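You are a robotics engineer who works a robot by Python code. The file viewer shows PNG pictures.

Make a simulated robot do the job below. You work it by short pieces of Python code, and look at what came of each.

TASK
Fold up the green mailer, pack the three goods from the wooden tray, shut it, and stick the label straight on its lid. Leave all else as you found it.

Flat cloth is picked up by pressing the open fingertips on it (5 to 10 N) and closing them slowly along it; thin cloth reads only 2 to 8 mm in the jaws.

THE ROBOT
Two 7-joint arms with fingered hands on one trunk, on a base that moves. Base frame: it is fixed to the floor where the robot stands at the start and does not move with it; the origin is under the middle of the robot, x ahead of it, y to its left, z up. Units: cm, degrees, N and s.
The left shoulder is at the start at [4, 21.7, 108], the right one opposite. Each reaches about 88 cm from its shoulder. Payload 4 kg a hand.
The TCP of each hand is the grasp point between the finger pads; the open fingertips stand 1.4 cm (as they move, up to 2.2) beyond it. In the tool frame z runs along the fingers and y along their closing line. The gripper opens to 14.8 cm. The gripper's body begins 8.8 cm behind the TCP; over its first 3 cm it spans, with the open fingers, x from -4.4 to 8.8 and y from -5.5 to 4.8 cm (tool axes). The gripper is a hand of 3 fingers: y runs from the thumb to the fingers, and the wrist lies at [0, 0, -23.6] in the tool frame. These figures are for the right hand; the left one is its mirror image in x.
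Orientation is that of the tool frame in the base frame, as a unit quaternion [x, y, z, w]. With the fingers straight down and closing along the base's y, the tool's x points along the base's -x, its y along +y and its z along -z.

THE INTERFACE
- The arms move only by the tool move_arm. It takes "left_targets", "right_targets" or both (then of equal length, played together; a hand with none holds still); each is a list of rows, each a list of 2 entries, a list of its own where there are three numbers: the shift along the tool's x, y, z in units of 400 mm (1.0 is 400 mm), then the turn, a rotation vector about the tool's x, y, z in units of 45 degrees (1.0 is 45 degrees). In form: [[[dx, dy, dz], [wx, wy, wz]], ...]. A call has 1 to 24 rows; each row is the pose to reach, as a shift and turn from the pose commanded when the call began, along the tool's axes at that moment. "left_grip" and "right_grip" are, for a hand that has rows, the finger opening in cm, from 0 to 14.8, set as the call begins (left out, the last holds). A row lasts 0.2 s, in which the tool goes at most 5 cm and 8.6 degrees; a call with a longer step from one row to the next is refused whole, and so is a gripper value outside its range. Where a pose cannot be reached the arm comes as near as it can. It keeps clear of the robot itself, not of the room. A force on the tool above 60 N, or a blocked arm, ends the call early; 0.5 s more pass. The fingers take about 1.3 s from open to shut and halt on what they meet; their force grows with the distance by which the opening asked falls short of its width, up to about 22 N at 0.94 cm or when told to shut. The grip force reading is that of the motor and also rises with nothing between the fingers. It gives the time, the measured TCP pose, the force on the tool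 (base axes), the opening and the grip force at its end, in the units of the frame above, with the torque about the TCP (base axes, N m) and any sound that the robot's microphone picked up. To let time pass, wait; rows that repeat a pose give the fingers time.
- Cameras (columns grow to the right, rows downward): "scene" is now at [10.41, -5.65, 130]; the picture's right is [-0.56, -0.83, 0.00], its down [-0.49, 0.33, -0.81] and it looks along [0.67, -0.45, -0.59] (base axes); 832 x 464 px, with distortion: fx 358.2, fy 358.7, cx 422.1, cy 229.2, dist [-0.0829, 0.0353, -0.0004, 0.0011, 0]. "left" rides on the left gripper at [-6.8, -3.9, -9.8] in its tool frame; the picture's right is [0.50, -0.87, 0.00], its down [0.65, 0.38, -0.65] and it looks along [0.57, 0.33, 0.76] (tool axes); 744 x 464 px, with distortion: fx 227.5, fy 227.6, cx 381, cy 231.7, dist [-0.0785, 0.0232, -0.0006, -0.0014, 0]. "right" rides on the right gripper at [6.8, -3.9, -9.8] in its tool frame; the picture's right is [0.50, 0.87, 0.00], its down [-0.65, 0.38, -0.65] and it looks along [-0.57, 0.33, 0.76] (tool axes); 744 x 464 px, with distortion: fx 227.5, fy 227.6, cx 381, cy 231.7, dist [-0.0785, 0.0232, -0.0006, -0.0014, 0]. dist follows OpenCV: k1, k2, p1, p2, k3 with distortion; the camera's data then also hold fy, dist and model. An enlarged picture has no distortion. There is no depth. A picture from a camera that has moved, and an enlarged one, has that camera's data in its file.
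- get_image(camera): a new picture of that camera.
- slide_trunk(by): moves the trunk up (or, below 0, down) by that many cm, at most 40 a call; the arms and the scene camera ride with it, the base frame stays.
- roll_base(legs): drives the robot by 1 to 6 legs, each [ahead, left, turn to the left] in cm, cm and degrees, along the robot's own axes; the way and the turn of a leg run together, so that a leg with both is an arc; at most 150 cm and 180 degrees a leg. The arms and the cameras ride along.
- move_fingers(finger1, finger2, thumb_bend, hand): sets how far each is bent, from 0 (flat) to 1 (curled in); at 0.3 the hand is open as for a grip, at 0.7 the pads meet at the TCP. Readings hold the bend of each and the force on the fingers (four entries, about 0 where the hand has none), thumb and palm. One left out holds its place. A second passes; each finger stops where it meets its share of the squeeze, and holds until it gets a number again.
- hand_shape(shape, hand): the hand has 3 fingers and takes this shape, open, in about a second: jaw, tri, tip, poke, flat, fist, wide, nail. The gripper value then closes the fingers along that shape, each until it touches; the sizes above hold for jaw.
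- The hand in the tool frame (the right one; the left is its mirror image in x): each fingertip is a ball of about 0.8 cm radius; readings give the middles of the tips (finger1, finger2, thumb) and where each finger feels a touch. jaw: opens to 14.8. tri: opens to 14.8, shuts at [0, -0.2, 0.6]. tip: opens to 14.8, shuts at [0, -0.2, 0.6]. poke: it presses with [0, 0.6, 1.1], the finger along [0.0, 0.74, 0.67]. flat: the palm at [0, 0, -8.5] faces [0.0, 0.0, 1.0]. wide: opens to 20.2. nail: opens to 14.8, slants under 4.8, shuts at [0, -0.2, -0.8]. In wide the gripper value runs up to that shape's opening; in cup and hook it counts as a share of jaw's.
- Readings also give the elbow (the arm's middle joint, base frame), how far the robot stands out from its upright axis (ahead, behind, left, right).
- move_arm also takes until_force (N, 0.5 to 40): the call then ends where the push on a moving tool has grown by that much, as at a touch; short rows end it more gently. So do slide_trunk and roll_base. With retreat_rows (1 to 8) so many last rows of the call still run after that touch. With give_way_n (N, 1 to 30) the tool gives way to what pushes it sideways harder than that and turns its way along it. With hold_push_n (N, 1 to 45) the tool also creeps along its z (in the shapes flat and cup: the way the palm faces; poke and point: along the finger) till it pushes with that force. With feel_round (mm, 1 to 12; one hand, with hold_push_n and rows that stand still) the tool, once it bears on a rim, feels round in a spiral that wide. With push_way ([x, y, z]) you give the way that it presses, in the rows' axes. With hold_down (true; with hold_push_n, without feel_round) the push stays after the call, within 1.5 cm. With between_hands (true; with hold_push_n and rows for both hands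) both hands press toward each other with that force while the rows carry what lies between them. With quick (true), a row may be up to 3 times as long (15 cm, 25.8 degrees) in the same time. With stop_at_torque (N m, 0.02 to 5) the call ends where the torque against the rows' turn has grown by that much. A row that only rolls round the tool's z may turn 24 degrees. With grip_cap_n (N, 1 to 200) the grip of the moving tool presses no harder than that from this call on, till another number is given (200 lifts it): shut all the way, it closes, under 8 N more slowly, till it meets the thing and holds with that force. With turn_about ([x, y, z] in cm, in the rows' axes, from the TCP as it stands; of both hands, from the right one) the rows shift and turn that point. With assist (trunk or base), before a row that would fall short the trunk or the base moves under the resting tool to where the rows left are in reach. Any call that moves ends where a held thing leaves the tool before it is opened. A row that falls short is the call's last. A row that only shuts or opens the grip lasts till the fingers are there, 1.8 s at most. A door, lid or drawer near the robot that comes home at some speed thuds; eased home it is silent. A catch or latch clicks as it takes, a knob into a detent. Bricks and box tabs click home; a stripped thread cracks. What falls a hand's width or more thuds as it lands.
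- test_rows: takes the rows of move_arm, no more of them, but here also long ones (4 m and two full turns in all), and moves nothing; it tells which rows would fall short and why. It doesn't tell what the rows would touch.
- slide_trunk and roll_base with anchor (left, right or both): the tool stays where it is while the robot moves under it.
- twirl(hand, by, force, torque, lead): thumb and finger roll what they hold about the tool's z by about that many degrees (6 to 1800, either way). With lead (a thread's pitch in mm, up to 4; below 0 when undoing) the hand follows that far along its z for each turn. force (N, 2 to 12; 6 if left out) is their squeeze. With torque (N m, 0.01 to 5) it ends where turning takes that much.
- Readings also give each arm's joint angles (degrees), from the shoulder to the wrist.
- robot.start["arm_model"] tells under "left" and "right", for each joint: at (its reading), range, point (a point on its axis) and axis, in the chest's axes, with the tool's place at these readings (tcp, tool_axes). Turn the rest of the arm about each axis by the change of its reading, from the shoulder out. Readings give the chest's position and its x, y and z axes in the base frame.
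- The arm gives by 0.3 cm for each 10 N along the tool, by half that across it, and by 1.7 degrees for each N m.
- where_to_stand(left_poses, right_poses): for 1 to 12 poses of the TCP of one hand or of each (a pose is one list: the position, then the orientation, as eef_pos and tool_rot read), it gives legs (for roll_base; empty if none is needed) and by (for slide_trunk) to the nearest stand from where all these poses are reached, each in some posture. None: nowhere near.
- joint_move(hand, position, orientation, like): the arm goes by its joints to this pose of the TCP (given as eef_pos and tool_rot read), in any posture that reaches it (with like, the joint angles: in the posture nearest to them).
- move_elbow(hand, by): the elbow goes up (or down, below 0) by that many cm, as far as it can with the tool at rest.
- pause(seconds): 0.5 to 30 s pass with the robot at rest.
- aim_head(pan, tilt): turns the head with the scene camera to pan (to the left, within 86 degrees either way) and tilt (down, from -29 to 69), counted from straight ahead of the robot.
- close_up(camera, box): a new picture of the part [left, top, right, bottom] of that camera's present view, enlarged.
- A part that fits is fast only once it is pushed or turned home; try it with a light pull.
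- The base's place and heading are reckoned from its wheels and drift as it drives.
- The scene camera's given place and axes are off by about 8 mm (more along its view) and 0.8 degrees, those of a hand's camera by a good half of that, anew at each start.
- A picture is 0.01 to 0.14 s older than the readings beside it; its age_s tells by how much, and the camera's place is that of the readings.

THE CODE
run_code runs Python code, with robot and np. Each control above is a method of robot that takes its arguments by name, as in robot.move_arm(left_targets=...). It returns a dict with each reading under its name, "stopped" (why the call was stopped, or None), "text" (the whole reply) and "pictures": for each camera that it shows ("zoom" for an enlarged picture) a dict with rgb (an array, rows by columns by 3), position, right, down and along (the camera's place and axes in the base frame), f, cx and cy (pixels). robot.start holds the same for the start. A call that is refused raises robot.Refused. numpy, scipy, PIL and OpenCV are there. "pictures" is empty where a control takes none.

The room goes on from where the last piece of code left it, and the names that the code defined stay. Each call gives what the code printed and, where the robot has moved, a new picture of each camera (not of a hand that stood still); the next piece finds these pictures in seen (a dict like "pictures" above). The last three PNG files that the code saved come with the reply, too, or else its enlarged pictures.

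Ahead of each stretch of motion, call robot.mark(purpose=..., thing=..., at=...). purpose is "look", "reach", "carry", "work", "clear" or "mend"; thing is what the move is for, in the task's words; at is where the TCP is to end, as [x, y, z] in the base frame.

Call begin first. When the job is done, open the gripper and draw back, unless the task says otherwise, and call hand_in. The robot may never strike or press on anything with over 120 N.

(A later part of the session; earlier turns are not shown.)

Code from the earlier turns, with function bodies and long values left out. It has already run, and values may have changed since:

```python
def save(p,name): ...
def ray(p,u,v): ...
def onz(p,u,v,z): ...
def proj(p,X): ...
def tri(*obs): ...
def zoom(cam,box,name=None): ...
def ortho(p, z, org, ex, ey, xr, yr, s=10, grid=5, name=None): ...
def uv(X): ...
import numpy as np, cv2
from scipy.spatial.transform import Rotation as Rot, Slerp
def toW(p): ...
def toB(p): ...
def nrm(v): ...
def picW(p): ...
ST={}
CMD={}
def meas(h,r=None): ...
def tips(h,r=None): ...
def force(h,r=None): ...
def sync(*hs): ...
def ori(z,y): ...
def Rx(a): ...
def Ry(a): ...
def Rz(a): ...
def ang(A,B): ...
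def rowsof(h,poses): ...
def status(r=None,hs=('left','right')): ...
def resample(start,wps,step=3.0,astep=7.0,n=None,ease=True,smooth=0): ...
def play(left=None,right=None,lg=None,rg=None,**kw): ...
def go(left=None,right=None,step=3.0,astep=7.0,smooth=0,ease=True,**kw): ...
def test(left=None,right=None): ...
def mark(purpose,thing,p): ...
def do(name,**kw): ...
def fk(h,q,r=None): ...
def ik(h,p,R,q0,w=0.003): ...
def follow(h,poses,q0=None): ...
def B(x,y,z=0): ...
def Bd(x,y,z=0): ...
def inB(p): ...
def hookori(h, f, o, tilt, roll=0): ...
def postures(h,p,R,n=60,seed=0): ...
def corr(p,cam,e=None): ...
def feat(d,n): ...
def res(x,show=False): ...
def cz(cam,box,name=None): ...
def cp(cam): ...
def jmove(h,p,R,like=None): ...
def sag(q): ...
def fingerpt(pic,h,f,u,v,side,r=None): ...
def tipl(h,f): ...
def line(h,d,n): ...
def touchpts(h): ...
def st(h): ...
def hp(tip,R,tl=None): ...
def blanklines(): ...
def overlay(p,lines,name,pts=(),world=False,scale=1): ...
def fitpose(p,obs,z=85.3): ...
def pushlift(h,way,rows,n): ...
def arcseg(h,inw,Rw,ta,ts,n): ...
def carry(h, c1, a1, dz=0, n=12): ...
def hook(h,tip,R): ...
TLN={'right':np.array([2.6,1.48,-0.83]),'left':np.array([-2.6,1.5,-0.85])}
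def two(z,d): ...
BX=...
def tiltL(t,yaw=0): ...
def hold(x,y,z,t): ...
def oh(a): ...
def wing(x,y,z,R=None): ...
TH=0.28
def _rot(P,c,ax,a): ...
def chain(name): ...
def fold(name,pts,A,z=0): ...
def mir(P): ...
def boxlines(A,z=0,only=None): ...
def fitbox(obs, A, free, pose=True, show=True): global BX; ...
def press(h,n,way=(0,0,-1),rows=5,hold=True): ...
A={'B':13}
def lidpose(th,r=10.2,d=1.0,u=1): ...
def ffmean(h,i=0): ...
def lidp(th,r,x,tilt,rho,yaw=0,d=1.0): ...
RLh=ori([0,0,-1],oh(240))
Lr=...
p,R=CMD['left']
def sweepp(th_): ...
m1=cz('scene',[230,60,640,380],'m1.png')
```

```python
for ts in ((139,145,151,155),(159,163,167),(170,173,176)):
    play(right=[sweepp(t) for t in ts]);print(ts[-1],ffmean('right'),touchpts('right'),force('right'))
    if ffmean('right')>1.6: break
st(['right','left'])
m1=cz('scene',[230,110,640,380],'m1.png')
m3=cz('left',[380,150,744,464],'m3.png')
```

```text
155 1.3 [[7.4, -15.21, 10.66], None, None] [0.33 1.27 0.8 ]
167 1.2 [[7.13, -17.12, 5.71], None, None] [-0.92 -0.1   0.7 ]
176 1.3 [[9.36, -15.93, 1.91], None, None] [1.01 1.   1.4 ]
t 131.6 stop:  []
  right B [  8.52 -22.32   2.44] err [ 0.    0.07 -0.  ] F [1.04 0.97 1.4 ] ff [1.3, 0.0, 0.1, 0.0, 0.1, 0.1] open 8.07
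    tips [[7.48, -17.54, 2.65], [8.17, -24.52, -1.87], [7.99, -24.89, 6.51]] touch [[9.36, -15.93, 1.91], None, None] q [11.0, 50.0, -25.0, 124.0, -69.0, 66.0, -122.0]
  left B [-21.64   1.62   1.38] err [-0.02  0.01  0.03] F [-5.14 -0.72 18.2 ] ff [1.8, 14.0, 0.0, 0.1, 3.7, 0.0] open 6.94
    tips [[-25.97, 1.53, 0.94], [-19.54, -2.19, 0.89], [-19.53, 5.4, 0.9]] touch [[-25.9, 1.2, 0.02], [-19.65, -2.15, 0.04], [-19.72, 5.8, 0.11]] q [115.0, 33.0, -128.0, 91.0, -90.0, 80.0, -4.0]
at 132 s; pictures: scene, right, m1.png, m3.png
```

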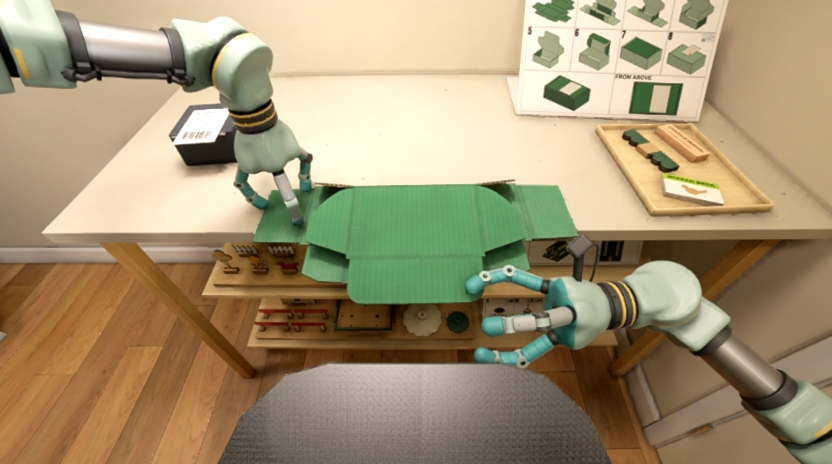

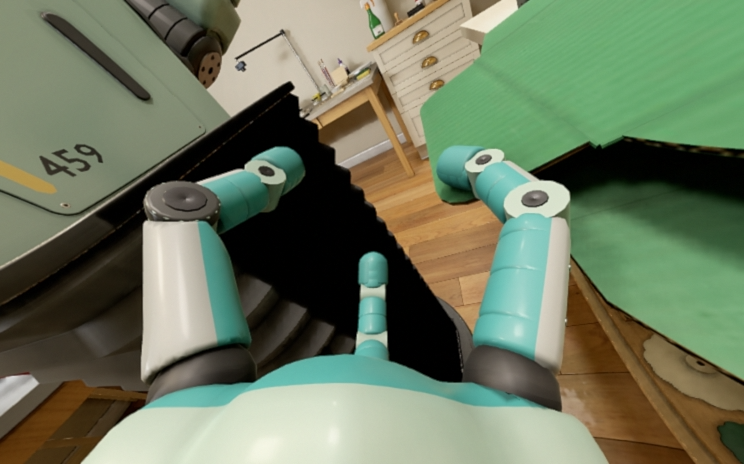

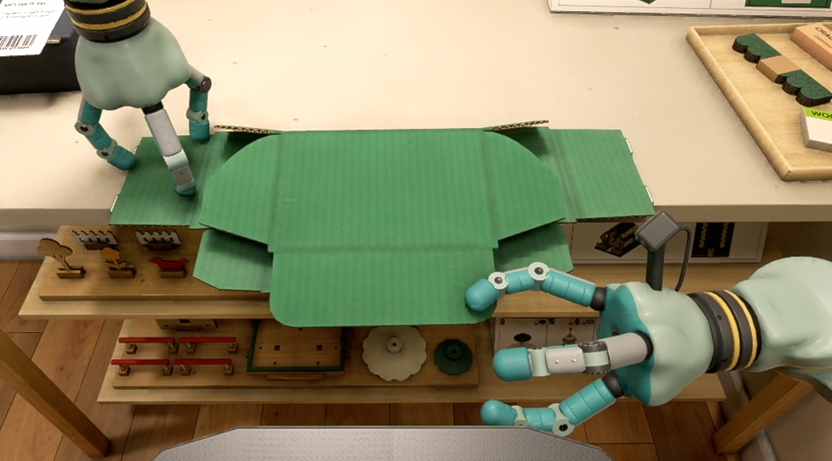

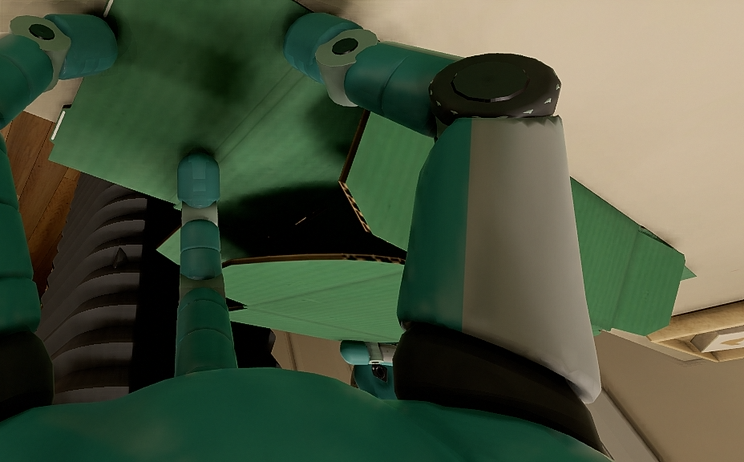

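```python
m1=cz('scene',[290,165,550,315],'m1.png')
```

```text
at 132 s; pictures: m1.png
```

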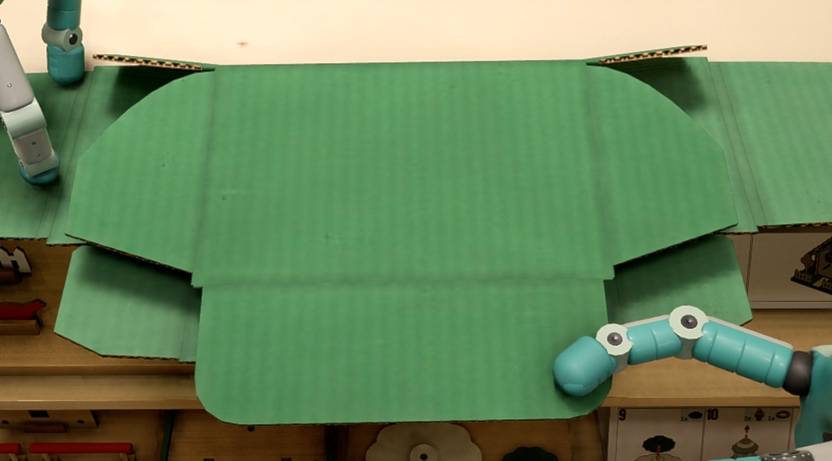

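```python
A.update(B=135,lid=55,tuck=3,eBL=-8,eBR=-8,wR=0,wL=0)
fitbox([(m1,'eFL',(-16.81,-12.21),(55,333)),(m1,'eFR',(16.81,-12.21),(751,320)),(m1,'sR',(18.25,6.82),(707,57)),(m1,'sL',(-18.25,-6.82),(47,242)),
(m1,'lid',(-9.72,27.1,-TH),(192,285)),(m1,'lid',(9.72,27.1,-TH),(613,278)),(m1,'wL',(-16.15,24.2,-TH),(66,233)),(m1,'wR',(16.15,24.2,-TH),(737,223)),(m1,'B',(-9.72,14.1,-TH),(214,65)),(m1,'B',(9.72,14.1,-TH),(588,60)),
(m1,'eBL',(-16.81,12.21,-TH),(93,54)),(m1,'eBR',(16.81,12.21,-TH),(706,45)),(m1,'tuck',(0,33.8,-TH),(400,421))],A,['B','lid','tuck','eBL','eBR','wL','wR'])
overlay(m1,boxlines(A,z=-TH),'m1o.png',scale=1.3)
```

```text
pose [-0.42 32.31  0.86] {'B': 138.5, 'lid': 50.9, 'tuck': 2.3, 'eBL': -6.2, 'eBR': -6.9, 'wL': 1.2, 'wR': 0.6} res [0.18 0.05 0.1  0.09 0.06 0.08 0.07 0.05 0.17 0.22 0.02 0.04 0.16]
at 132 s; pictures: m1o.png
```

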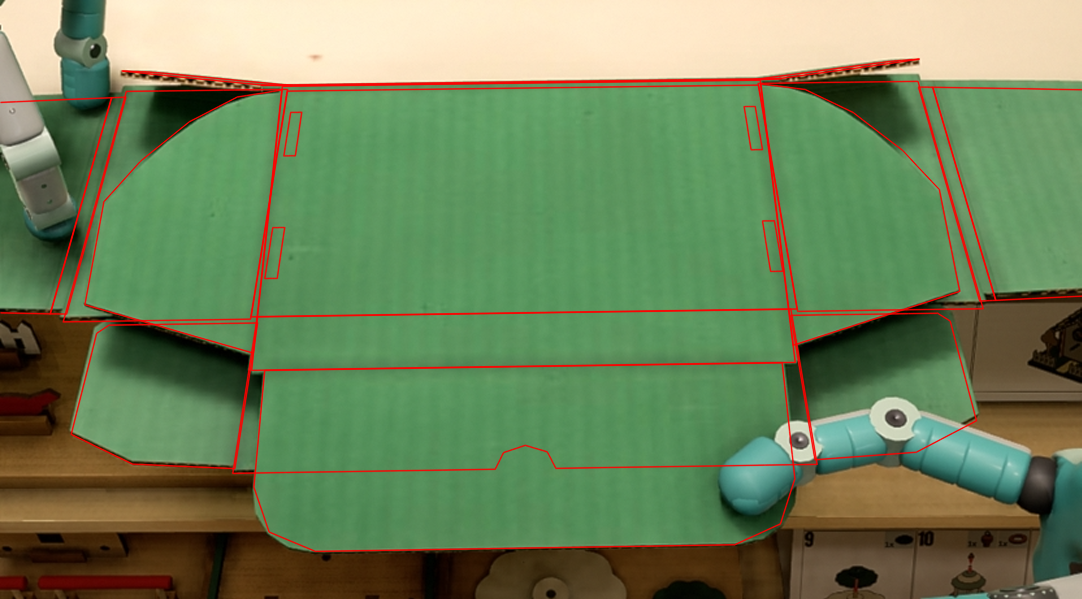

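```python
for i in range(2):
    r=do('pause',seconds=2.5);print(r['t'],r['right_finger forces'],force('right'),touchpts('right'))
```

```text
134.1 [1.1, 0.0, 0.0, 0.0, 0.1, 0.0] [-0.24  0.63  1.6 ] [[9.52, -15.65, 1.95], None, None]
136.6 [1.1, 0.1, 0.1, 0.0, 0.0, 0.0] [0.02 0.2  1.7 ] [[9.44, -15.51, 1.87], None, None]
at 137 s; pictures: scene
```

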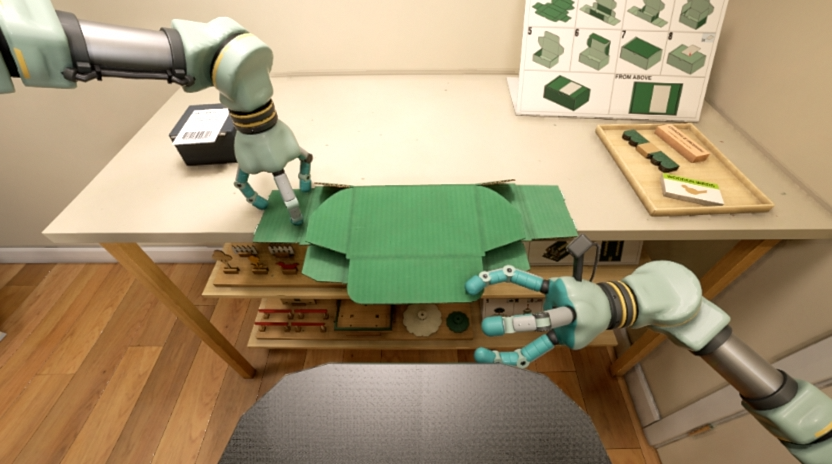

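```python
def hk(x,y,z,tilt,rho,yaw=0):
    R=Rot.from_rotvec(Bd(1,0)*np.radians(rho)).as_matrix()@hookori('right',0,oh(yaw),tilt)
    return wing(x,y,z,R=R)
print(inB(tips('right'))[0], fold('lid',[(7,20,-TH),(7,14.1,-TH)],A),fold('tuck',[(7,30,-TH)],A))
wp=[hk(7.2,-15,3.1,88,75),hk(7,-14,3.3,72,45),hk(7,-10,3.9,58,22),hk(7,-4,4.9,50,8),hk(7,1.6,5.6,46,0)]
Rr=resample(CMD['right'],wp,step=2.5,astep=7.5,smooth=0)
print(len(Rr),test(right=Rr).split('\n')[0])
play(right=Rr);st('right')
m1=cz('scene',[290,135,550,315],'m1.png')
```

```text
[  7.64 -17.09   2.66] [[ 7.   -4.69  3.94]
 [ 7.    1.13  4.9 ]] [[  7.   -14.54   2.19]]
18 every row is in reach
t 140.7 stop:  []
  right B [3.87 1.5  9.57] err [-0.23 -0.1   0.1 ] F [ 0.55 -2.99  2.7 ] ff [15.8, 0.1, 0.0, 0.0, 0.1, 0.0] open 7.98
    tips [[6.78, 1.29, 5.78], [1.78, -2.71, 10.76], [1.79, 5.69, 10.84]] touch [[6.57, 1.42, 5.07], None, None] q [76.0, 32.0, -58.0, 89.0, -103.0, 92.0, -4.0]
at 141 s; pictures: scene, right, m1.png
```

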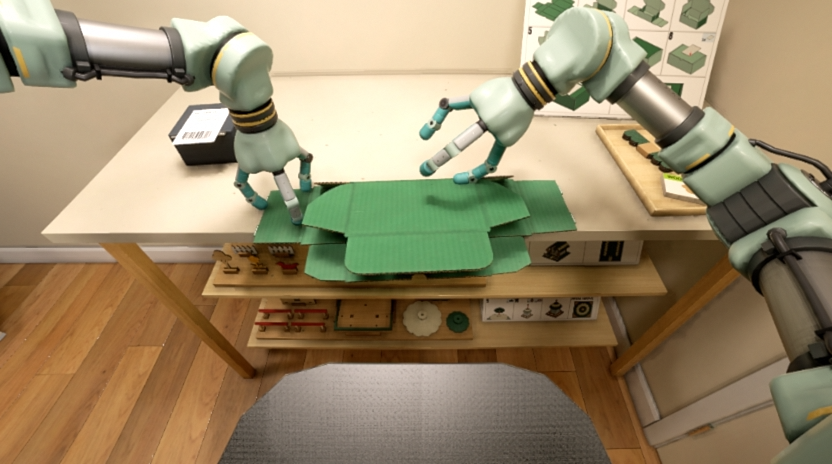

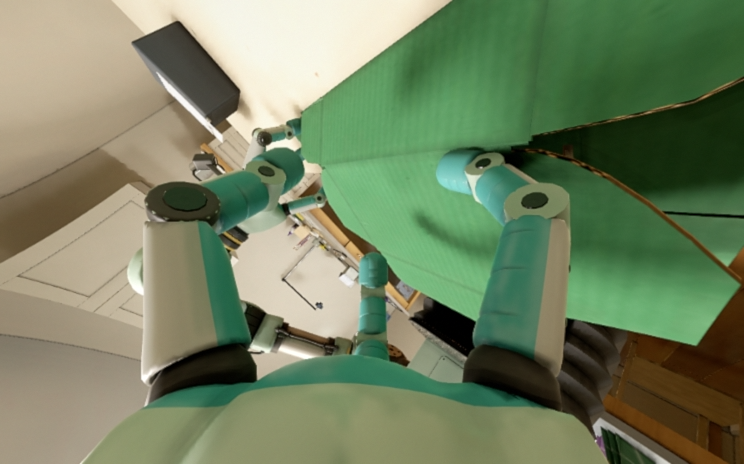

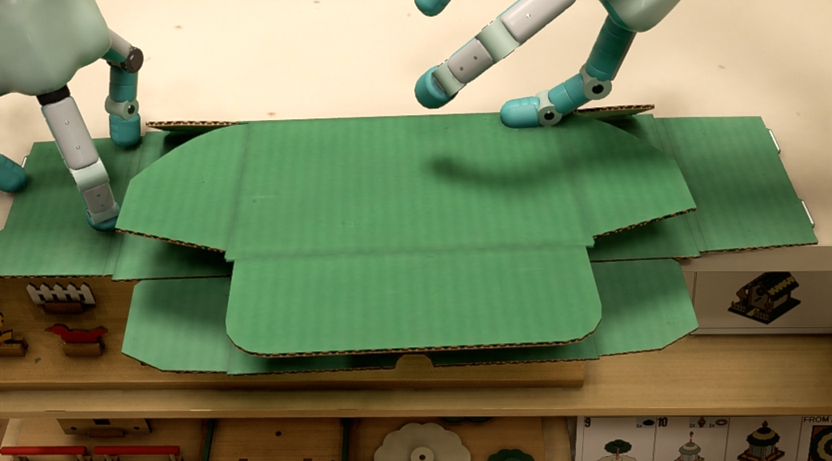

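```python
A.update(B=135,lid=35)
fitbox([(m1,'eFL',(-16.81,-12.21),(122,350)),(m1,'eFR',(16.81,-12.21),(696,329)),(m1,'bR',(26.03,6.08),(760,116)),(m1,'bR',(26.03,-6.08),(817,242)),(m1,'bL',(-26.03,6.08),(33,143)),(m1,'sL',(-18.25,-6.82),(112,278)),
(m1,'lid',(-9.72,27.1,-TH),(225,260)),(m1,'lid',(9.72,27.1,-TH),(594,246)),(m1,'wL',(-16.15,24.2,-TH),(116,228)),(m1,'wR',(16.15,24.2,-TH),(696,208)),(m1,'B',(-9.72,14.1,-TH),(247,122)),
(m1,'eBL',(-16.81,12.21,-TH),(146,122)),(m1,'eBR',(16.81,12.21,-TH),(653,104)),(m1,'tuck',(0,33.8,-TH),(413,348))],A,['B','lid','tuck','eBL','eBR','wL','wR'])
overlay(m1,boxlines(A,z=-TH),'m1o.png',scale=1.3)
m2=cz('right',[400,110,560,230],'m2.png')
st(['right','left'])
```

```text
pose [-0.45 33.    2.7 ] {'B': 135.9, 'lid': 36.8, 'tuck': 0.8, 'eBL': -3.2, 'eBR': -3.8, 'wL': -0.2, 'wR': 0.4} res [0.1  0.18 0.11 0.05 0.07 0.06 0.05 0.13 0.1  0.03 0.17 0.04 0.01 0.12]
t 140.7 stop:  []
  right B [3.92 0.68 9.57] err [-0.23 -0.09  0.1 ] F [ 0.45 -3.    2.7 ] ff [15.8, 0.1, 0.0, 0.0, 0.1, 0.0] open 7.98
    tips [[6.82, 0.37, 5.78], [1.69, -3.46, 10.76], [1.97, 4.93, 10.84]] touch [[6.61, 0.51, 5.07], None, None] q [76.0, 32.0, -58.0, 89.0, -103.0, 92.0, -4.0]
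  left B [-21.53   1.56   1.35] err [ 0.13 -0.1   0.  ] F [-1.79  0.17 16.5 ] ff [0.4, 17.5, 0.0, 0.0, 0.0, 0.0] open 7.03
    tips [[-25.97, 1.61, 0.87], [-19.41, -2.17, 0.9], [-19.35, 5.24, 0.85]] touch [None, [-19.57, -2.26, 0.02], None] q [115.0, 33.0, -127.0, 91.0, -90.0, 80.0, -4.0]
at 141 s; pictures: m1o.png, m2.png
```

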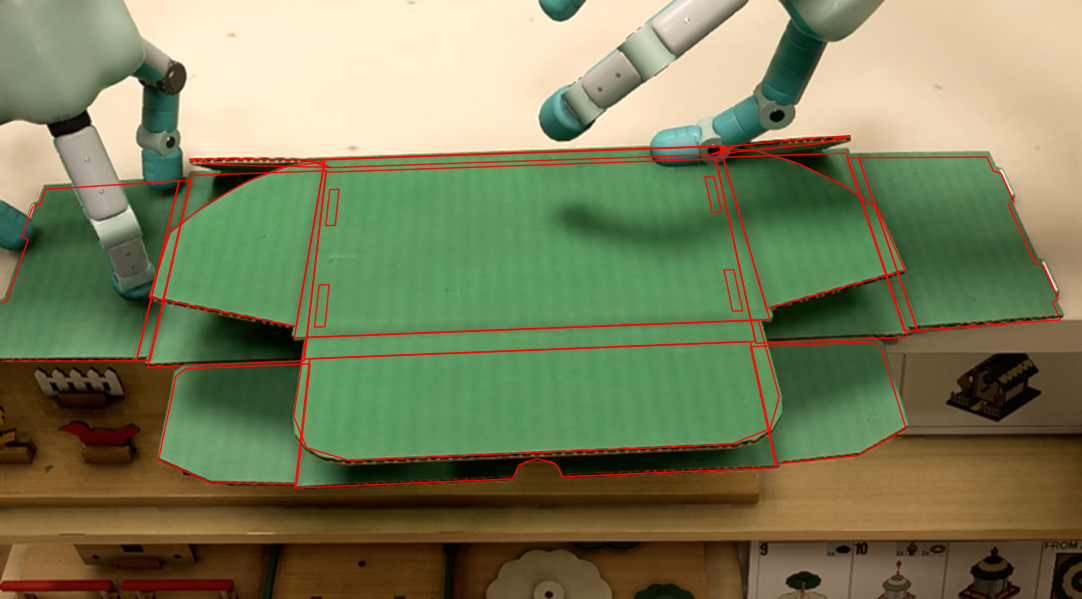

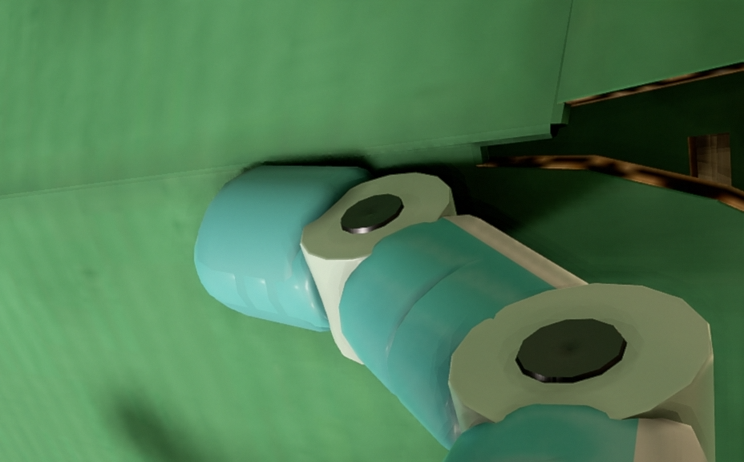

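```python
p,R=CMD['left']
Q=Rot.from_rotvec(Bd(-1,0)*np.radians(1.6)).as_matrix()
play(left=[(p,Q@R)]*4,hold_push_n=20,push_way=[float(v) for v in R.T@np.array([0,0,-1.])],hold_down=True);st('left')
def wallp(th_,r_=6.4,d=0.97,x=7):
    t=np.radians(th_);return hk(x,6.7+r_*np.cos(t)+d*np.sin(t),-0.14+r_*np.sin(t)-d*np.cos(t),46,0)
play(right=[hk(7,0.5,6.2,46,0),hk(7,1.6,6.35,46,0),hk(7,2.6,5.9,46,0),wallp(134)]);st('right')
play(right=[wallp(t) for t in (137,140,143,146,149,152)],until_force=8);st(['right','left'])
m1=cz('scene',[290,135,550,315],'m1.png')
```

```text
t 141.6 stop:  []
  left B [-21.57   1.66   1.37] err [0. 0. 0.] F [-1.1  -1.25 19.5 ] ff [2.2, 9.6, 0.0, 0.0, 10.3, 0.0] open 6.94
    tips [[-25.95, 1.62, 0.94], [-19.42, -2.1, 1.01], [-19.44, 5.22, 0.98]] touch [[-25.81, 2.03, -0.0], [-19.58, -2.26, 0.09], [-19.54, 5.81, 0.08]] q [115.0, 33.0, -127.0, 90.0, -89.0, 81.0, -5.0]
t 143.1 stop:  []
  right B [4.14 2.87 9.41] err [ 0.04 -0.08  0.41] F [ 2.06 -5.68  6.8 ] ff [16.4, 0.0, 0.1, 0.0, 0.1, 0.0] open 7.95
    tips [[7.09, 2.36, 5.77], [2.03, -1.32, 10.62], [2.08, 7.08, 10.65]] touch [[6.81, 2.44, 5.17], None, None] q [78.0, 29.0, -60.0, 81.0, -101.0, 94.0, -11.0]
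t 144.8 stop: stopped in row 6 (right hand): the force on the tool changed by as much as was asked; the  []
  right B [4.28 1.63 9.11] err [0. 0. 0.] F [-1.52 -1.99  6.2 ] ff [23.3, 0.0, 0.1, 0.1, 0.0, 0.1] open 7.97
    tips [[7.1, 1.83, 5.29], [2.15, -2.57, 10.29], [2.2, 5.83, 10.35]] touch [[7.28, 2.07, 4.7], None, None] q [77.0, 30.0, -60.0, 84.0, -102.0, 93.0, -9.0]
  left B [-21.52   1.58   1.3 ] err [ 0.05 -0.08 -0.07] F [-0.99 -3.79 19.6 ] ff [6.6, 7.9, 0.0, 0.0, 10.5, 0.0] open 7.0
    tips [[-25.83, 1.46, 0.69], [-19.45, -2.27, 0.85], [-19.26, 5.38, 0.86]] touch [[-25.83, 1.93, -0.24], [-19.56, -2.38, -0.02], [-19.57, 5.91, -0.07]] q [115.0, 33.0, -127.0, 91.0, -90.0, 80.0, -4.0]
at 145 s; pictures: scene, right, m1.png
```

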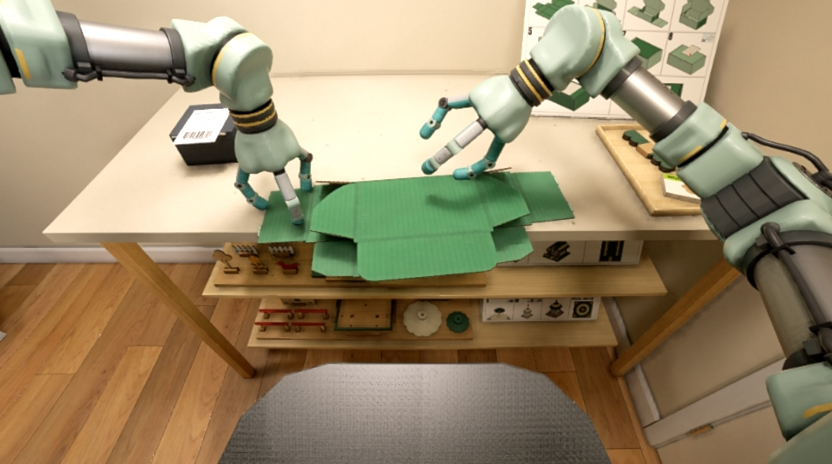

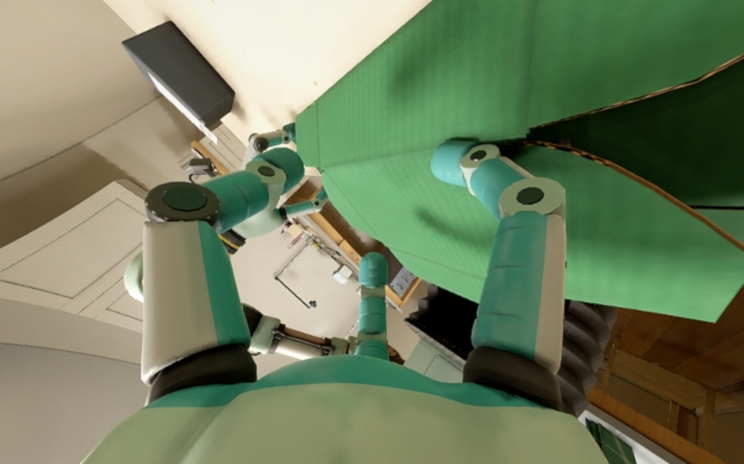

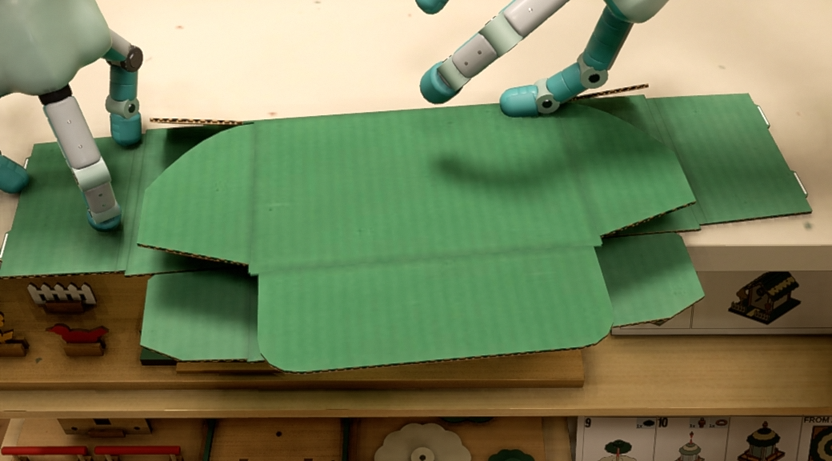

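```python
A.update(B=138,lid=40)
fitbox([(m1,'eFL',(-16.81,-12.21),(141,344)),(m1,'eFR',(16.81,-12.21),(704,295)),(m1,'bR',(26.03,6.08),(748,93)),(m1,'bR',(26.03,-6.08),(811,210)),(m1,'bL',(-26.03,6.08),(34,144)),(m1,'sL',(-18.25,-6.82),(124,274)),
(m1,'lid',(-9.72,27.1,-TH),(249,274)),(m1,'lid',(9.72,27.1,-TH),(602,245)),(m1,'wL',(-16.15,24.2,-TH),(138,243)),(m1,'wR',(16.15,24.2,-TH),(695,202)),(m1,'B',(-9.72,14.1,-TH),(254,121)),
(m1,'eBL',(-16.81,12.21,-TH),(150,118)),(m1,'eBR',(16.81,12.21,-TH),(647,84)),(m1,'tuck',(0,33.8,-TH),(437,359))],A,['B','lid','tuck','eBL','eBR','wL','wR'])
m2=cz('right',[400,110,530,210],'m2.png')
m3=cz('scene',[435,150,515,195],'m3.png')
st(['right']);print(fold('lid',[(7,14.1,-TH/2)],A));r=ST['r'];print(r['right_fingertips'],r['right_touch'],r['right_moment'])
```

```text
pose [-0.24 34.31  5.9 ] {'B': 139.4, 'lid': 39.4, 'tuck': 1.0, 'eBL': -6.3, 'eBR': -6.2, 'wL': -0.2, 'wR': 1.2} res [0.09 0.04 0.07 0.05 0.04 0.07 0.08 0.14 0.1  0.01 0.09 0.02 0.   0.24]
t 144.8 stop: stopped in row 6 (right hand): the force on the tool changed by as much as was asked; the  []
  right B [4.02 0.11 9.11] err [0. 0. 0.] F [-1.63 -1.91  6.2 ] ff [23.3, 0.0, 0.1, 0.1, 0.0, 0.1] open 7.97
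    tips [[6.85, 0.15, 5.29], [1.66, -3.96, 10.29], [2.18, 4.42, 10.35]] touch [[7.04, 0.38, 4.7], None, None] q [77.0, 30.0, -60.0, 84.0, -102.0, 93.0, -9.0]
[[7.   1.08 4.68]]
[[4.19, 2.14, 0.7], [-4.1, 2.5, 0.68], [0.03, -4.81, 0.59]] [[4.78, 2.2, 0.99], None, None] [-0.13, 0.13, -0.06]
at 145 s; pictures: m2.png, m3.png
```

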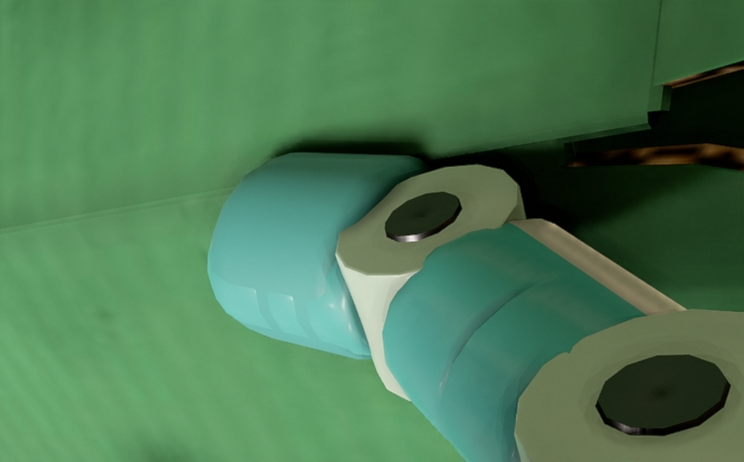

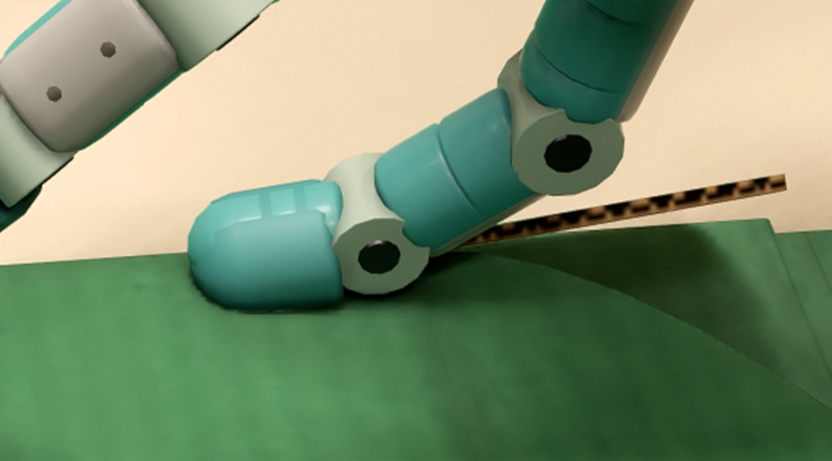

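```python
sync('right');p,R=CMD['right'];tp=tips('right')[0];tl=R.T@(tp-p)
mark('mend','lid of the green mailer',tp+[0,0,3])
rows=[]
for a_,dy,dz in ((4,0.15,0.35),(10,0.35,0.8),(16,0.55,1.2),(22,0.7,1.5),(24,0.75,1.6)):
    R2=Rot.from_rotvec(Bd(0,1)*np.radians(a_)).as_matrix()@R
    rows.append((tp+Bd(0,dy,dz)-R2@tl,R2))
play(right=rows);st(['right'])
m3=cz('scene',[415,130,535,205],'m3.png')
m2=cz('right',[380,90,560,230],'m2.png')
```

```text
t 146.4 stop:  []
  right B [ 5.83  1.16 11.38] err [ 0.02  0.3  -0.15] F [0.54 0.6  2.1 ] ff [1.7, 0.0, 0.0, 0.0, 0.0, 0.1] open 8.12
    tips [[7.11, 1.15, 6.51], [4.16, -2.92, 13.4], [4.66, 5.46, 13.28]] touch [[9.28, 0.83, 5.17], None, None] q [65.0, 32.0, -47.0, 79.0, -86.0, 87.0, -21.0]
at 147 s; pictures: scene, right, m3.png, m2.png
```

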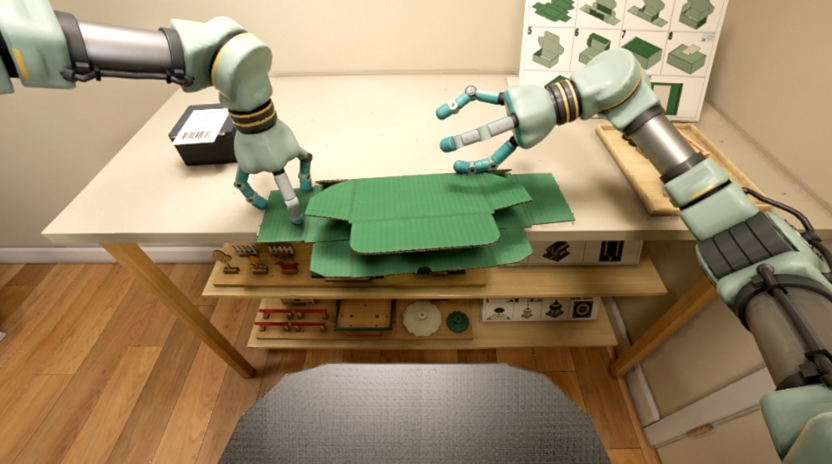

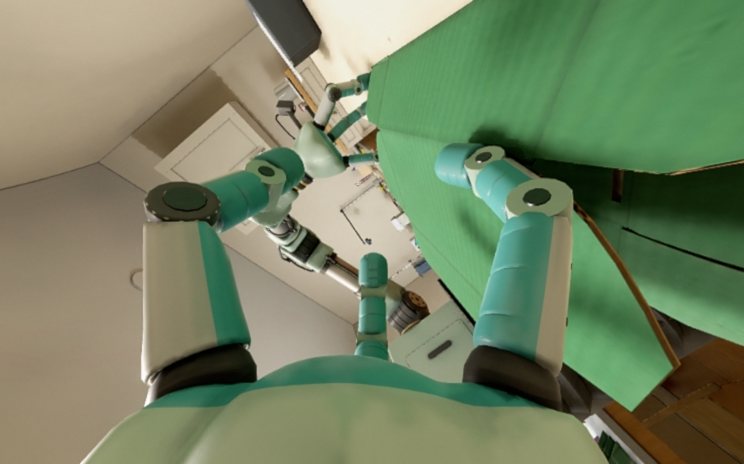

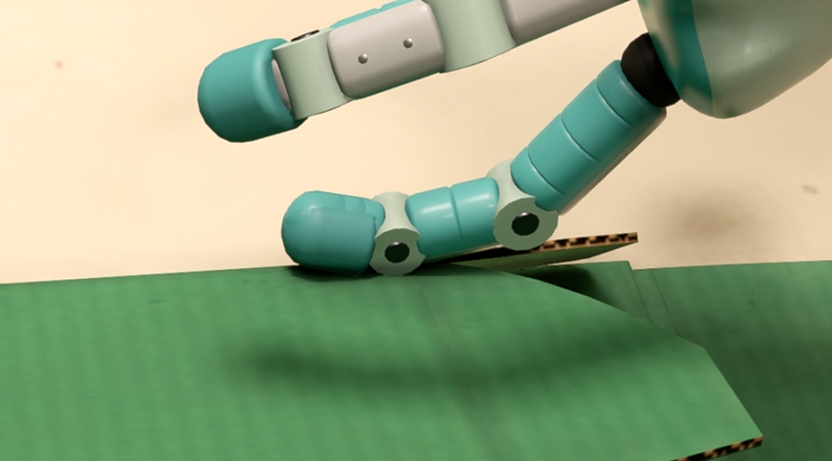

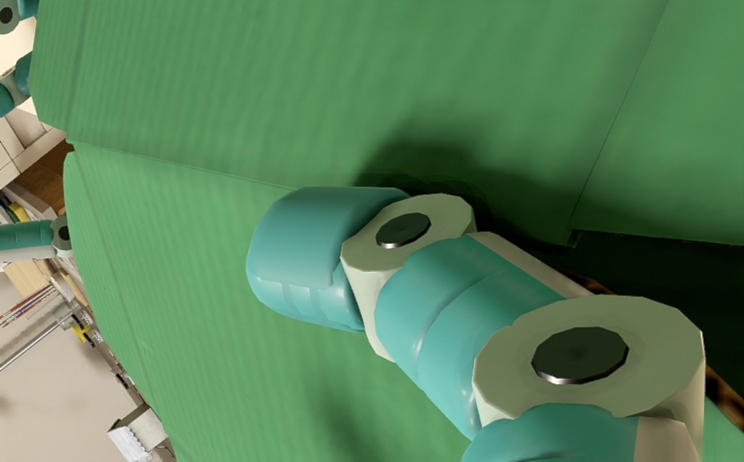

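```python
m1=cz('scene',[245,135,585,305],'m1.png')
```

```text
at 147 s; pictures: m1.png
```

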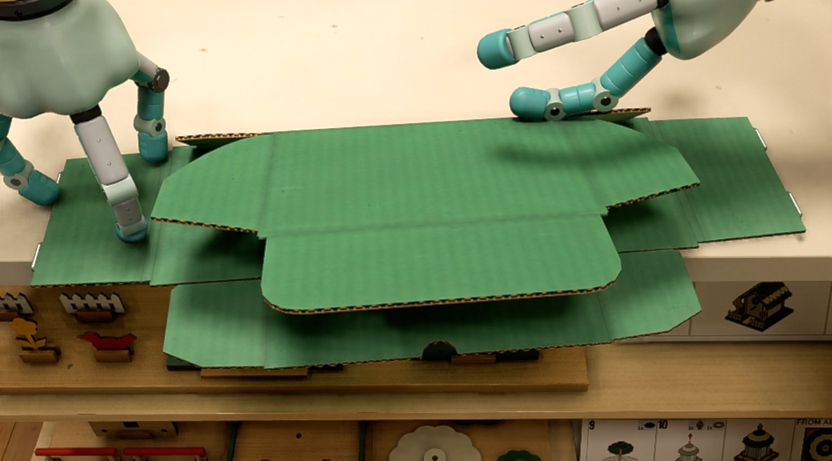

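```python
A.update(B=134,lid=27)
fitbox([(m1,'eFL',(-16.81,-12.21),(163,351)),(m1,'eFR',(16.81,-12.21),(702,310)),(m1,'bR',(26.03,6.08),(747,117)),(m1,'bR',(26.03,-6.08),(805,230)),(m1,'bL',(-26.03,6.08),(67,160)),(m1,'bL',(-26.03,-6.08),(31,284)),
(m1,'lid',(-9.72,27.1,-TH),(258,235)),(m1,'lid',(9.72,27.1,-TH),(608,212)),(m1,'wL',(-16.15,24.2,-TH),(151,216)),(m1,'wR',(16.15,24.2,-TH),(699,181)),(m1,'B',(-9.72,14.1,-TH),(272,133)),
(m1,'eBL',(-16.81,12.21,-TH),(175,136)),(m1,'eBR',(16.81,12.21,-TH),(650,108)),(m1,'tuck',(0,33.8,-TH),(443,298))],A,['B','lid','tuck','eBL','eBR','wL','wR'])
print(inB(onz(m1,10,257,84.97)),inB(onz(m1,820,253,84.97)))
```

```text
pose [-0.23 34.11  5.1 ] {'B': 135.5, 'lid': 29.7, 'tuck': 2.0, 'eBL': -3.1, 'eBR': -2.7, 'wL': 0.2, 'wR': 0.8} res [0.04 0.11 0.07 0.03 0.07 0.06 0.04 0.11 0.05 0.05 0.2  0.01 0.01 0.17]
[-28.11  -3.19  -0.33] [26.48 -7.92 -0.33]
at 147 s; pictures: none, as the robot has not moved
```

```python
DIPN=np.array([4.33,2.5,-1.45]);DIP8=np.array([5.2,3.0,-1.3])
sync('right');p,R0=CMD['right'];print('dip now',inB(p+R0@DIP8))
def kn(x,y,z,tilt,rho,tl=DIPN,yaw=0):
    R=Rot.from_rotvec(Bd(1,0)*np.radians(rho)).as_matrix()@hookori('right',0,oh(yaw),tilt)
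    return (B(x,y,z)-R@tl,R)
def wallk(th_,r_=6.0,d=0.95,x=7.5,tilt=38):
    t=np.radians(th_);return kn(x,6.7+r_*np.cos(t)+d*np.sin(t),-0.14+r_*np.sin(t)-d*np.cos(t),tilt,-22*(172-th_)/37)
mark('work','back wall of the green mailer',wallk(172)[0])
Rr=[kn(9,1.2,6.2,68,-2,0.6*DIP8+0.4*DIPN),kn(8.6,1.7,6.2,64,-5,0.2*DIP8+0.8*DIPN),kn(8.2,2.2,6.1,58,-9),kn(7.8,2.7,5.8,51,-13),kn(7.5,3.1,5.4,45,-17),kn(7.5,3.3,5.1,40,-21),wallk(134)]
print(test(right=Rr+[wallk(150),wallk(172)]).split('\n')[0])
play(right=Rr,rg=4.4);st('right')
play(right=[wallk(t) for t in (138,142,146,150,154)],until_force=14);st(['right','left'])
m1=cz('scene',[245,135,585,305],'m1.png')
```

```text
dip now [9.17 1.17 6.24]
every row is in reach
t 148.7 stop:  []
  right B [2.64 3.99 6.58] err [-0.03  0.03 -0.04] F [0.04 0.2  0.8 ] ff [1.4, 0.0, 0.0, 0.0, 0.1, 0.0] open 4.37
    tips [[5.82, 3.42, 5.11], [1.92, 2.2, 9.01], [1.9, 6.95, 6.98]] touch [[8.0, 2.51, 4.12], None, None] q [88.0, 10.0, -78.0, 38.0, -98.0, 120.0, -37.0]
t 150.3 stop:  []
  right B [2.81 2.12 5.55] err [0.14 0.04 0.3 ] F [0.45 4.39 9.3 ] ff [10.2, 0.0, 0.1, 0.0, 0.0, 0.0] open 4.19
    tips [[5.49, 1.99, 4.61], [2.07, -0.15, 7.52], [2.04, 4.92, 6.57]] touch [[7.53, 1.34, 3.34], None, None] q [83.0, 22.0, -70.0, 66.0, -101.0, 103.0, -19.0]
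  left B [-21.72   1.48   1.26] err [ 0.08  0.   -0.11] F [-0.67 -0.28 19.7 ] ff [4.4, 7.3, 0.0, 0.0, 11.6, 0.1] open 6.98
    tips [[-26.02, 1.86, 0.63], [-19.8, -2.28, 0.84], [-19.43, 4.99, 0.74]] touch [[-25.91, 2.22, -0.15], [-20.03, -2.35, -0.14], [-19.42, 5.49, 0.03]] q [115.0, 33.0, -127.0, 91.0, -90.0, 80.0, -5.0]
at 150 s; pictures: scene, right, m1.png
```

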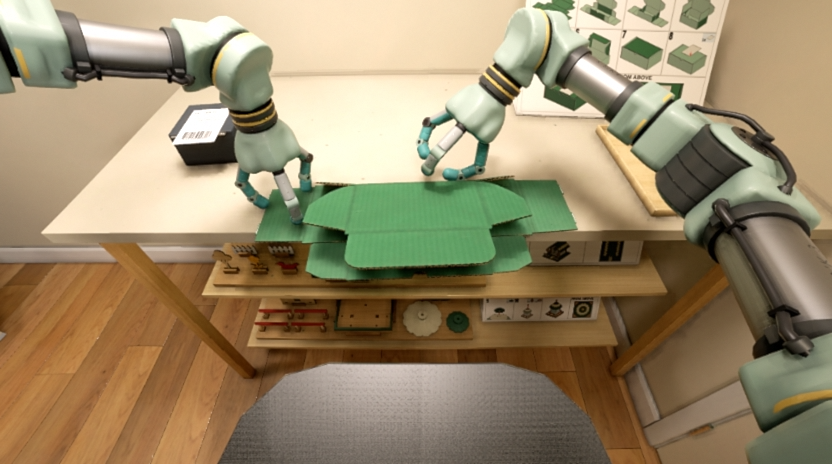

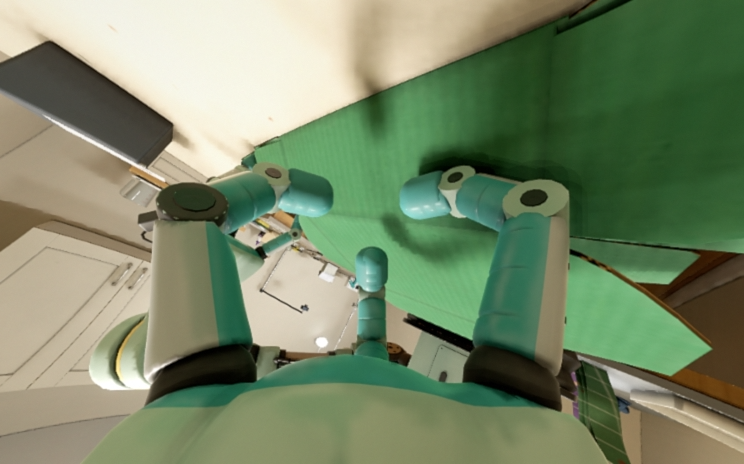

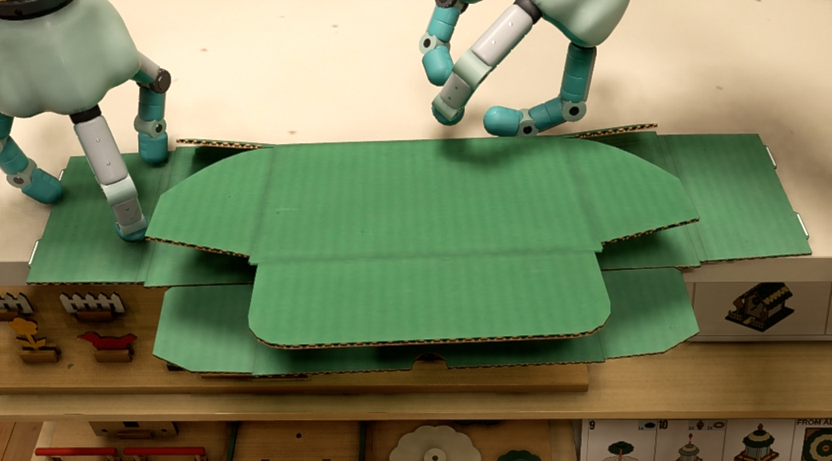

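```python
A.update(B=142,lid=29)
fitbox([(m1,'eFL',(-16.81,-12.21),(152,354)),(m1,'eFR',(16.81,-12.21),(698,332)),(m1,'bR',(26.03,6.08),(758,134)),(m1,'bR',(26.03,-6.08),(811,251)),(m1,'bL',(-26.03,6.08),(70,156)),(m1,'bL',(-26.03,-6.08),(26,282)),
(m1,'lid',(-9.72,27.1,-TH),(249,263)),(m1,'lid',(9.72,27.1,-TH),(603,250)),(m1,'wL',(-16.15,24.2,-TH),(145,236)),(m1,'wR',(16.15,24.2,-TH),(699,218)),(m1,'B',(-9.72,14.1,-TH),(275,146)),
(m1,'eBL',(-16.81,12.21,-TH),(177,140)),(m1,'eBR',(16.81,12.21,-TH),(656,123)),(m1,'tuck',(0,33.8,-TH),(428,339))],A,['B','lid','tuck','eBL','eBR','wL','wR'])
st('right');print(force('right')@Rz(BX['a']))
m3=cz('left',[430,170,744,400],'m3.png')
```

```text
pose [-0.29 33.25  2.58] {'B': 140.4, 'lid': 27.6, 'tuck': 1.0, 'eBL': -5.6, 'eBR': -6.7, 'wL': -0.2, 'wR': 0.7} res [0.06 0.03 0.06 0.12 0.04 0.04 0.08 0.15 0.03 0.01 0.02 0.05 0.01 0.18]
t 150.3 stop:  []
  right B [2.81 3.09 5.55] err [0.14 0.04 0.3 ] F [0.26 4.41 9.3 ] ff [10.2, 0.0, 0.1, 0.0, 0.0, 0.0] open 4.19
    tips [[5.49, 3.08, 4.61], [2.17, 0.79, 7.52], [1.92, 5.86, 6.57]] touch [[7.56, 2.52, 3.34], None, None] q [83.0, 22.0, -70.0, 66.0, -101.0, 103.0, -19.0]
[0.26 4.41 9.3 ]
at 152 s; pictures: m3.png
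```

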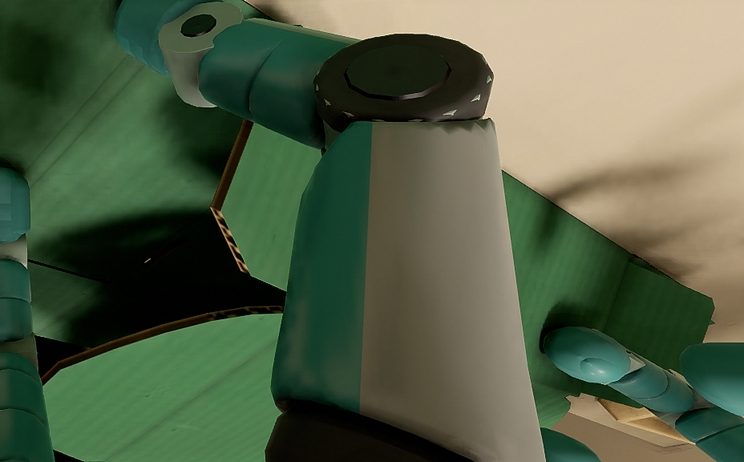

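```python
def hk4(x,y,z,tilt,az,rho=0,tl=None):
    R=Rot.from_rotvec(Bd(1,0)*np.radians(rho)).as_matrix()@hookori('right',0,oh(az),tilt)
    return (B(x,y,z)-R@(TLN['right'] if tl is None else tl),R)
mark('clear','back wall of the green mailer',B(25,10,9))
wp=[kn(7.5,4.6,5.6,38,-14),kn(8.5,7.5,6.5,40,-8),kn(12,11,6.8,44,0),kn(18,13.5,7,46,0),kn(26,13.5,7.5,44,0),kn(30,10,8,42,0)]
Rr=resample(CMD['right'],wp,step=2.6,smooth=1)
wp2=[hk4(26,-2,6.5,38,-15),hk4(12,-13,5.5,36,-45),hk4(-3,-16,4,36,-68),hk4(-8.6,-16.2,1.5,37,-75)]
R2=resample(Rr[-1],wp2,step=3.5,smooth=2)
print(len(Rr),len(R2));print(test(right=(Rr+R2)[::2]+[R2[-1],hk4(-8.8,-16,-1.4,37,-75),hk4(-8.8,-12.6,-1.3,37,-75)]).split('\n')[0])
print(follow('right',Rr+R2))
play(right=Rr);st(['right','left'])
m1=cz('scene',[230,0,620,320],'m1.png')
```

```text
14 16
right hand would fall short: row 5, 6 (row 5: the arm is stretched; short by 1.2 cm and 0.0 degrees; another posture of the arm reaches the last pose; with assist the robot looks for a place from which the rows are in reach)
(array([  95.6 ,    0.62,  -96.61,  128.25, -163.  ,  116.01,  132.27]), np.float64(1.084766638660745))
t 154.5 stop:  []
  right B [13.92 13.36  9.53] err [-11.39   3.36  -0.74] F [-0.1   1.33 -0.4 ] ff [0.0, 0.0, 0.0, 0.0, 0.0, 0.0] open 4.74
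    tips [[16.63, 13.3, 7.91], [13.41, 10.78, 11.15], [13.41, 15.93, 11.14]] touch [None, None, None] q [93.0, 8.0, -75.0, 2.0, -101.0, 122.0, -75.0]
  left B [-21.66   1.39   1.25] err [ 0.09  0.03 -0.12] F [-1.2  -1.24 19.1 ] ff [0.4, 7.3, 0.0, 0.1, 11.6, 0.0] open 7.0
    tips [[-25.95, 1.45, 0.68], [-19.57, -2.38, 0.8], [-19.52, 5.0, 0.72]] touch [[-25.75, 1.48, 0.03], [-19.78, -2.48, -0.08], [-19.67, 5.51, -0.04]] q [115.0, 33.0, -127.0, 91.0, -90.0, 80.0, -5.0]
at 154 s; pictures: scene, right, m1.png
```

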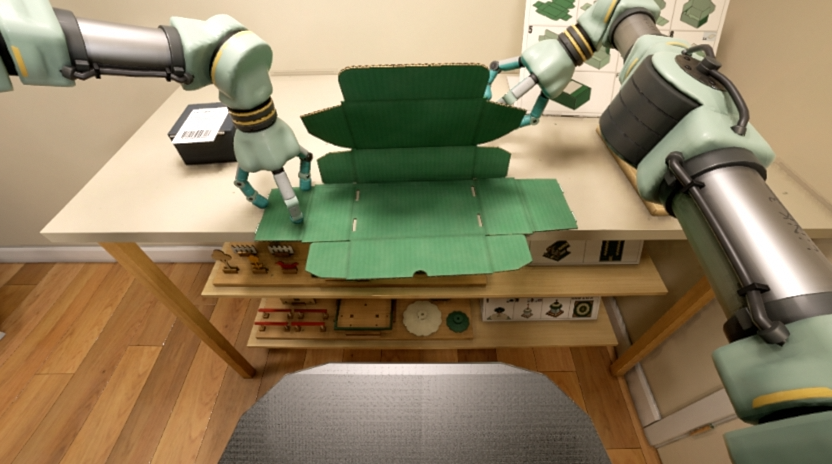

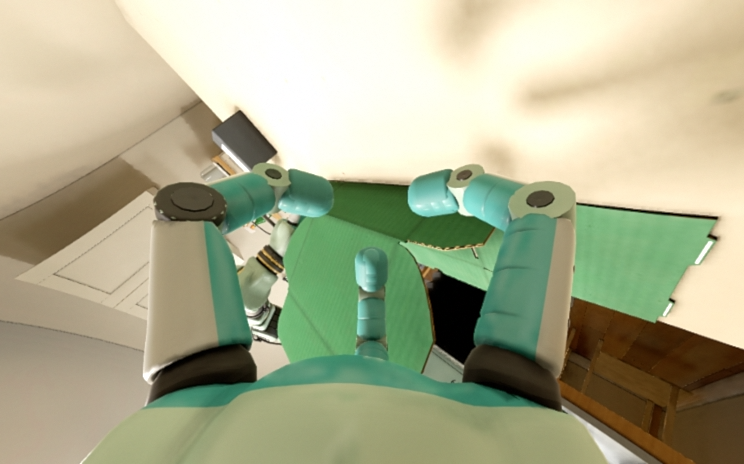

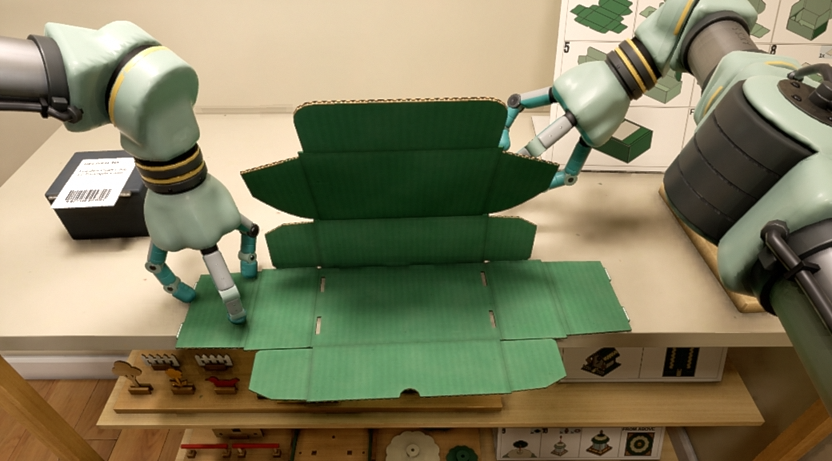

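```python
sync('right');print([l for l in ST['r']['text'].split('\n') if 'short' in l])
A.update(B=78,lid=27,eBL=0,eBR=0)
fitbox([(m1,'base',(10.22,3.54),(484,279)),(m1,'base',(10.22,-3.54),(492,319)),(m1,'base',(-10.22,3.54),(322.5,285)),(m1,'base',(-10.22,-3.54),(318,325)),(m1,'bR',(26.03,-6.08),(631,329)),(m1,'bR',(26.03,6.08),(600,261)),(m1,'bL',(-26.03,-6.08),(176,346)),
(m1,'wL',(-16.15,24.2),(241,173)),(m1,'wR',(16.15,24.2),(558,166)),(m1,'lid',(-9.72,27.1),(297,153)),(m1,'lid',(9.72,27.1),(503,149)),(m1,'eBL',(-16.81,12.21),(264,233)),(m1,'eBR',(16.81,12.21),(537,226)),(m1,'tuck',(0,33.8),(399,102))],A,['B','lid','tuck'])
overlay(m1,boxlines(A),'m1o.png',scale=1.3)
```

```text
['right hand out of reach, approached as far as the arm can: row 9 (row 9: the arm is stretched; short by 2.4 cm and 1.0 degrees)']
pose [-0.29 33.31  2.53] {'B': 85.4, 'lid': 31.3, 'tuck': -0.2} res [0.13 0.04 0.19 0.02 0.13 0.06 0.13 0.08 0.12 0.22 0.12 0.12 0.07 0.16]
at 154 s; pictures: m1o.png
```

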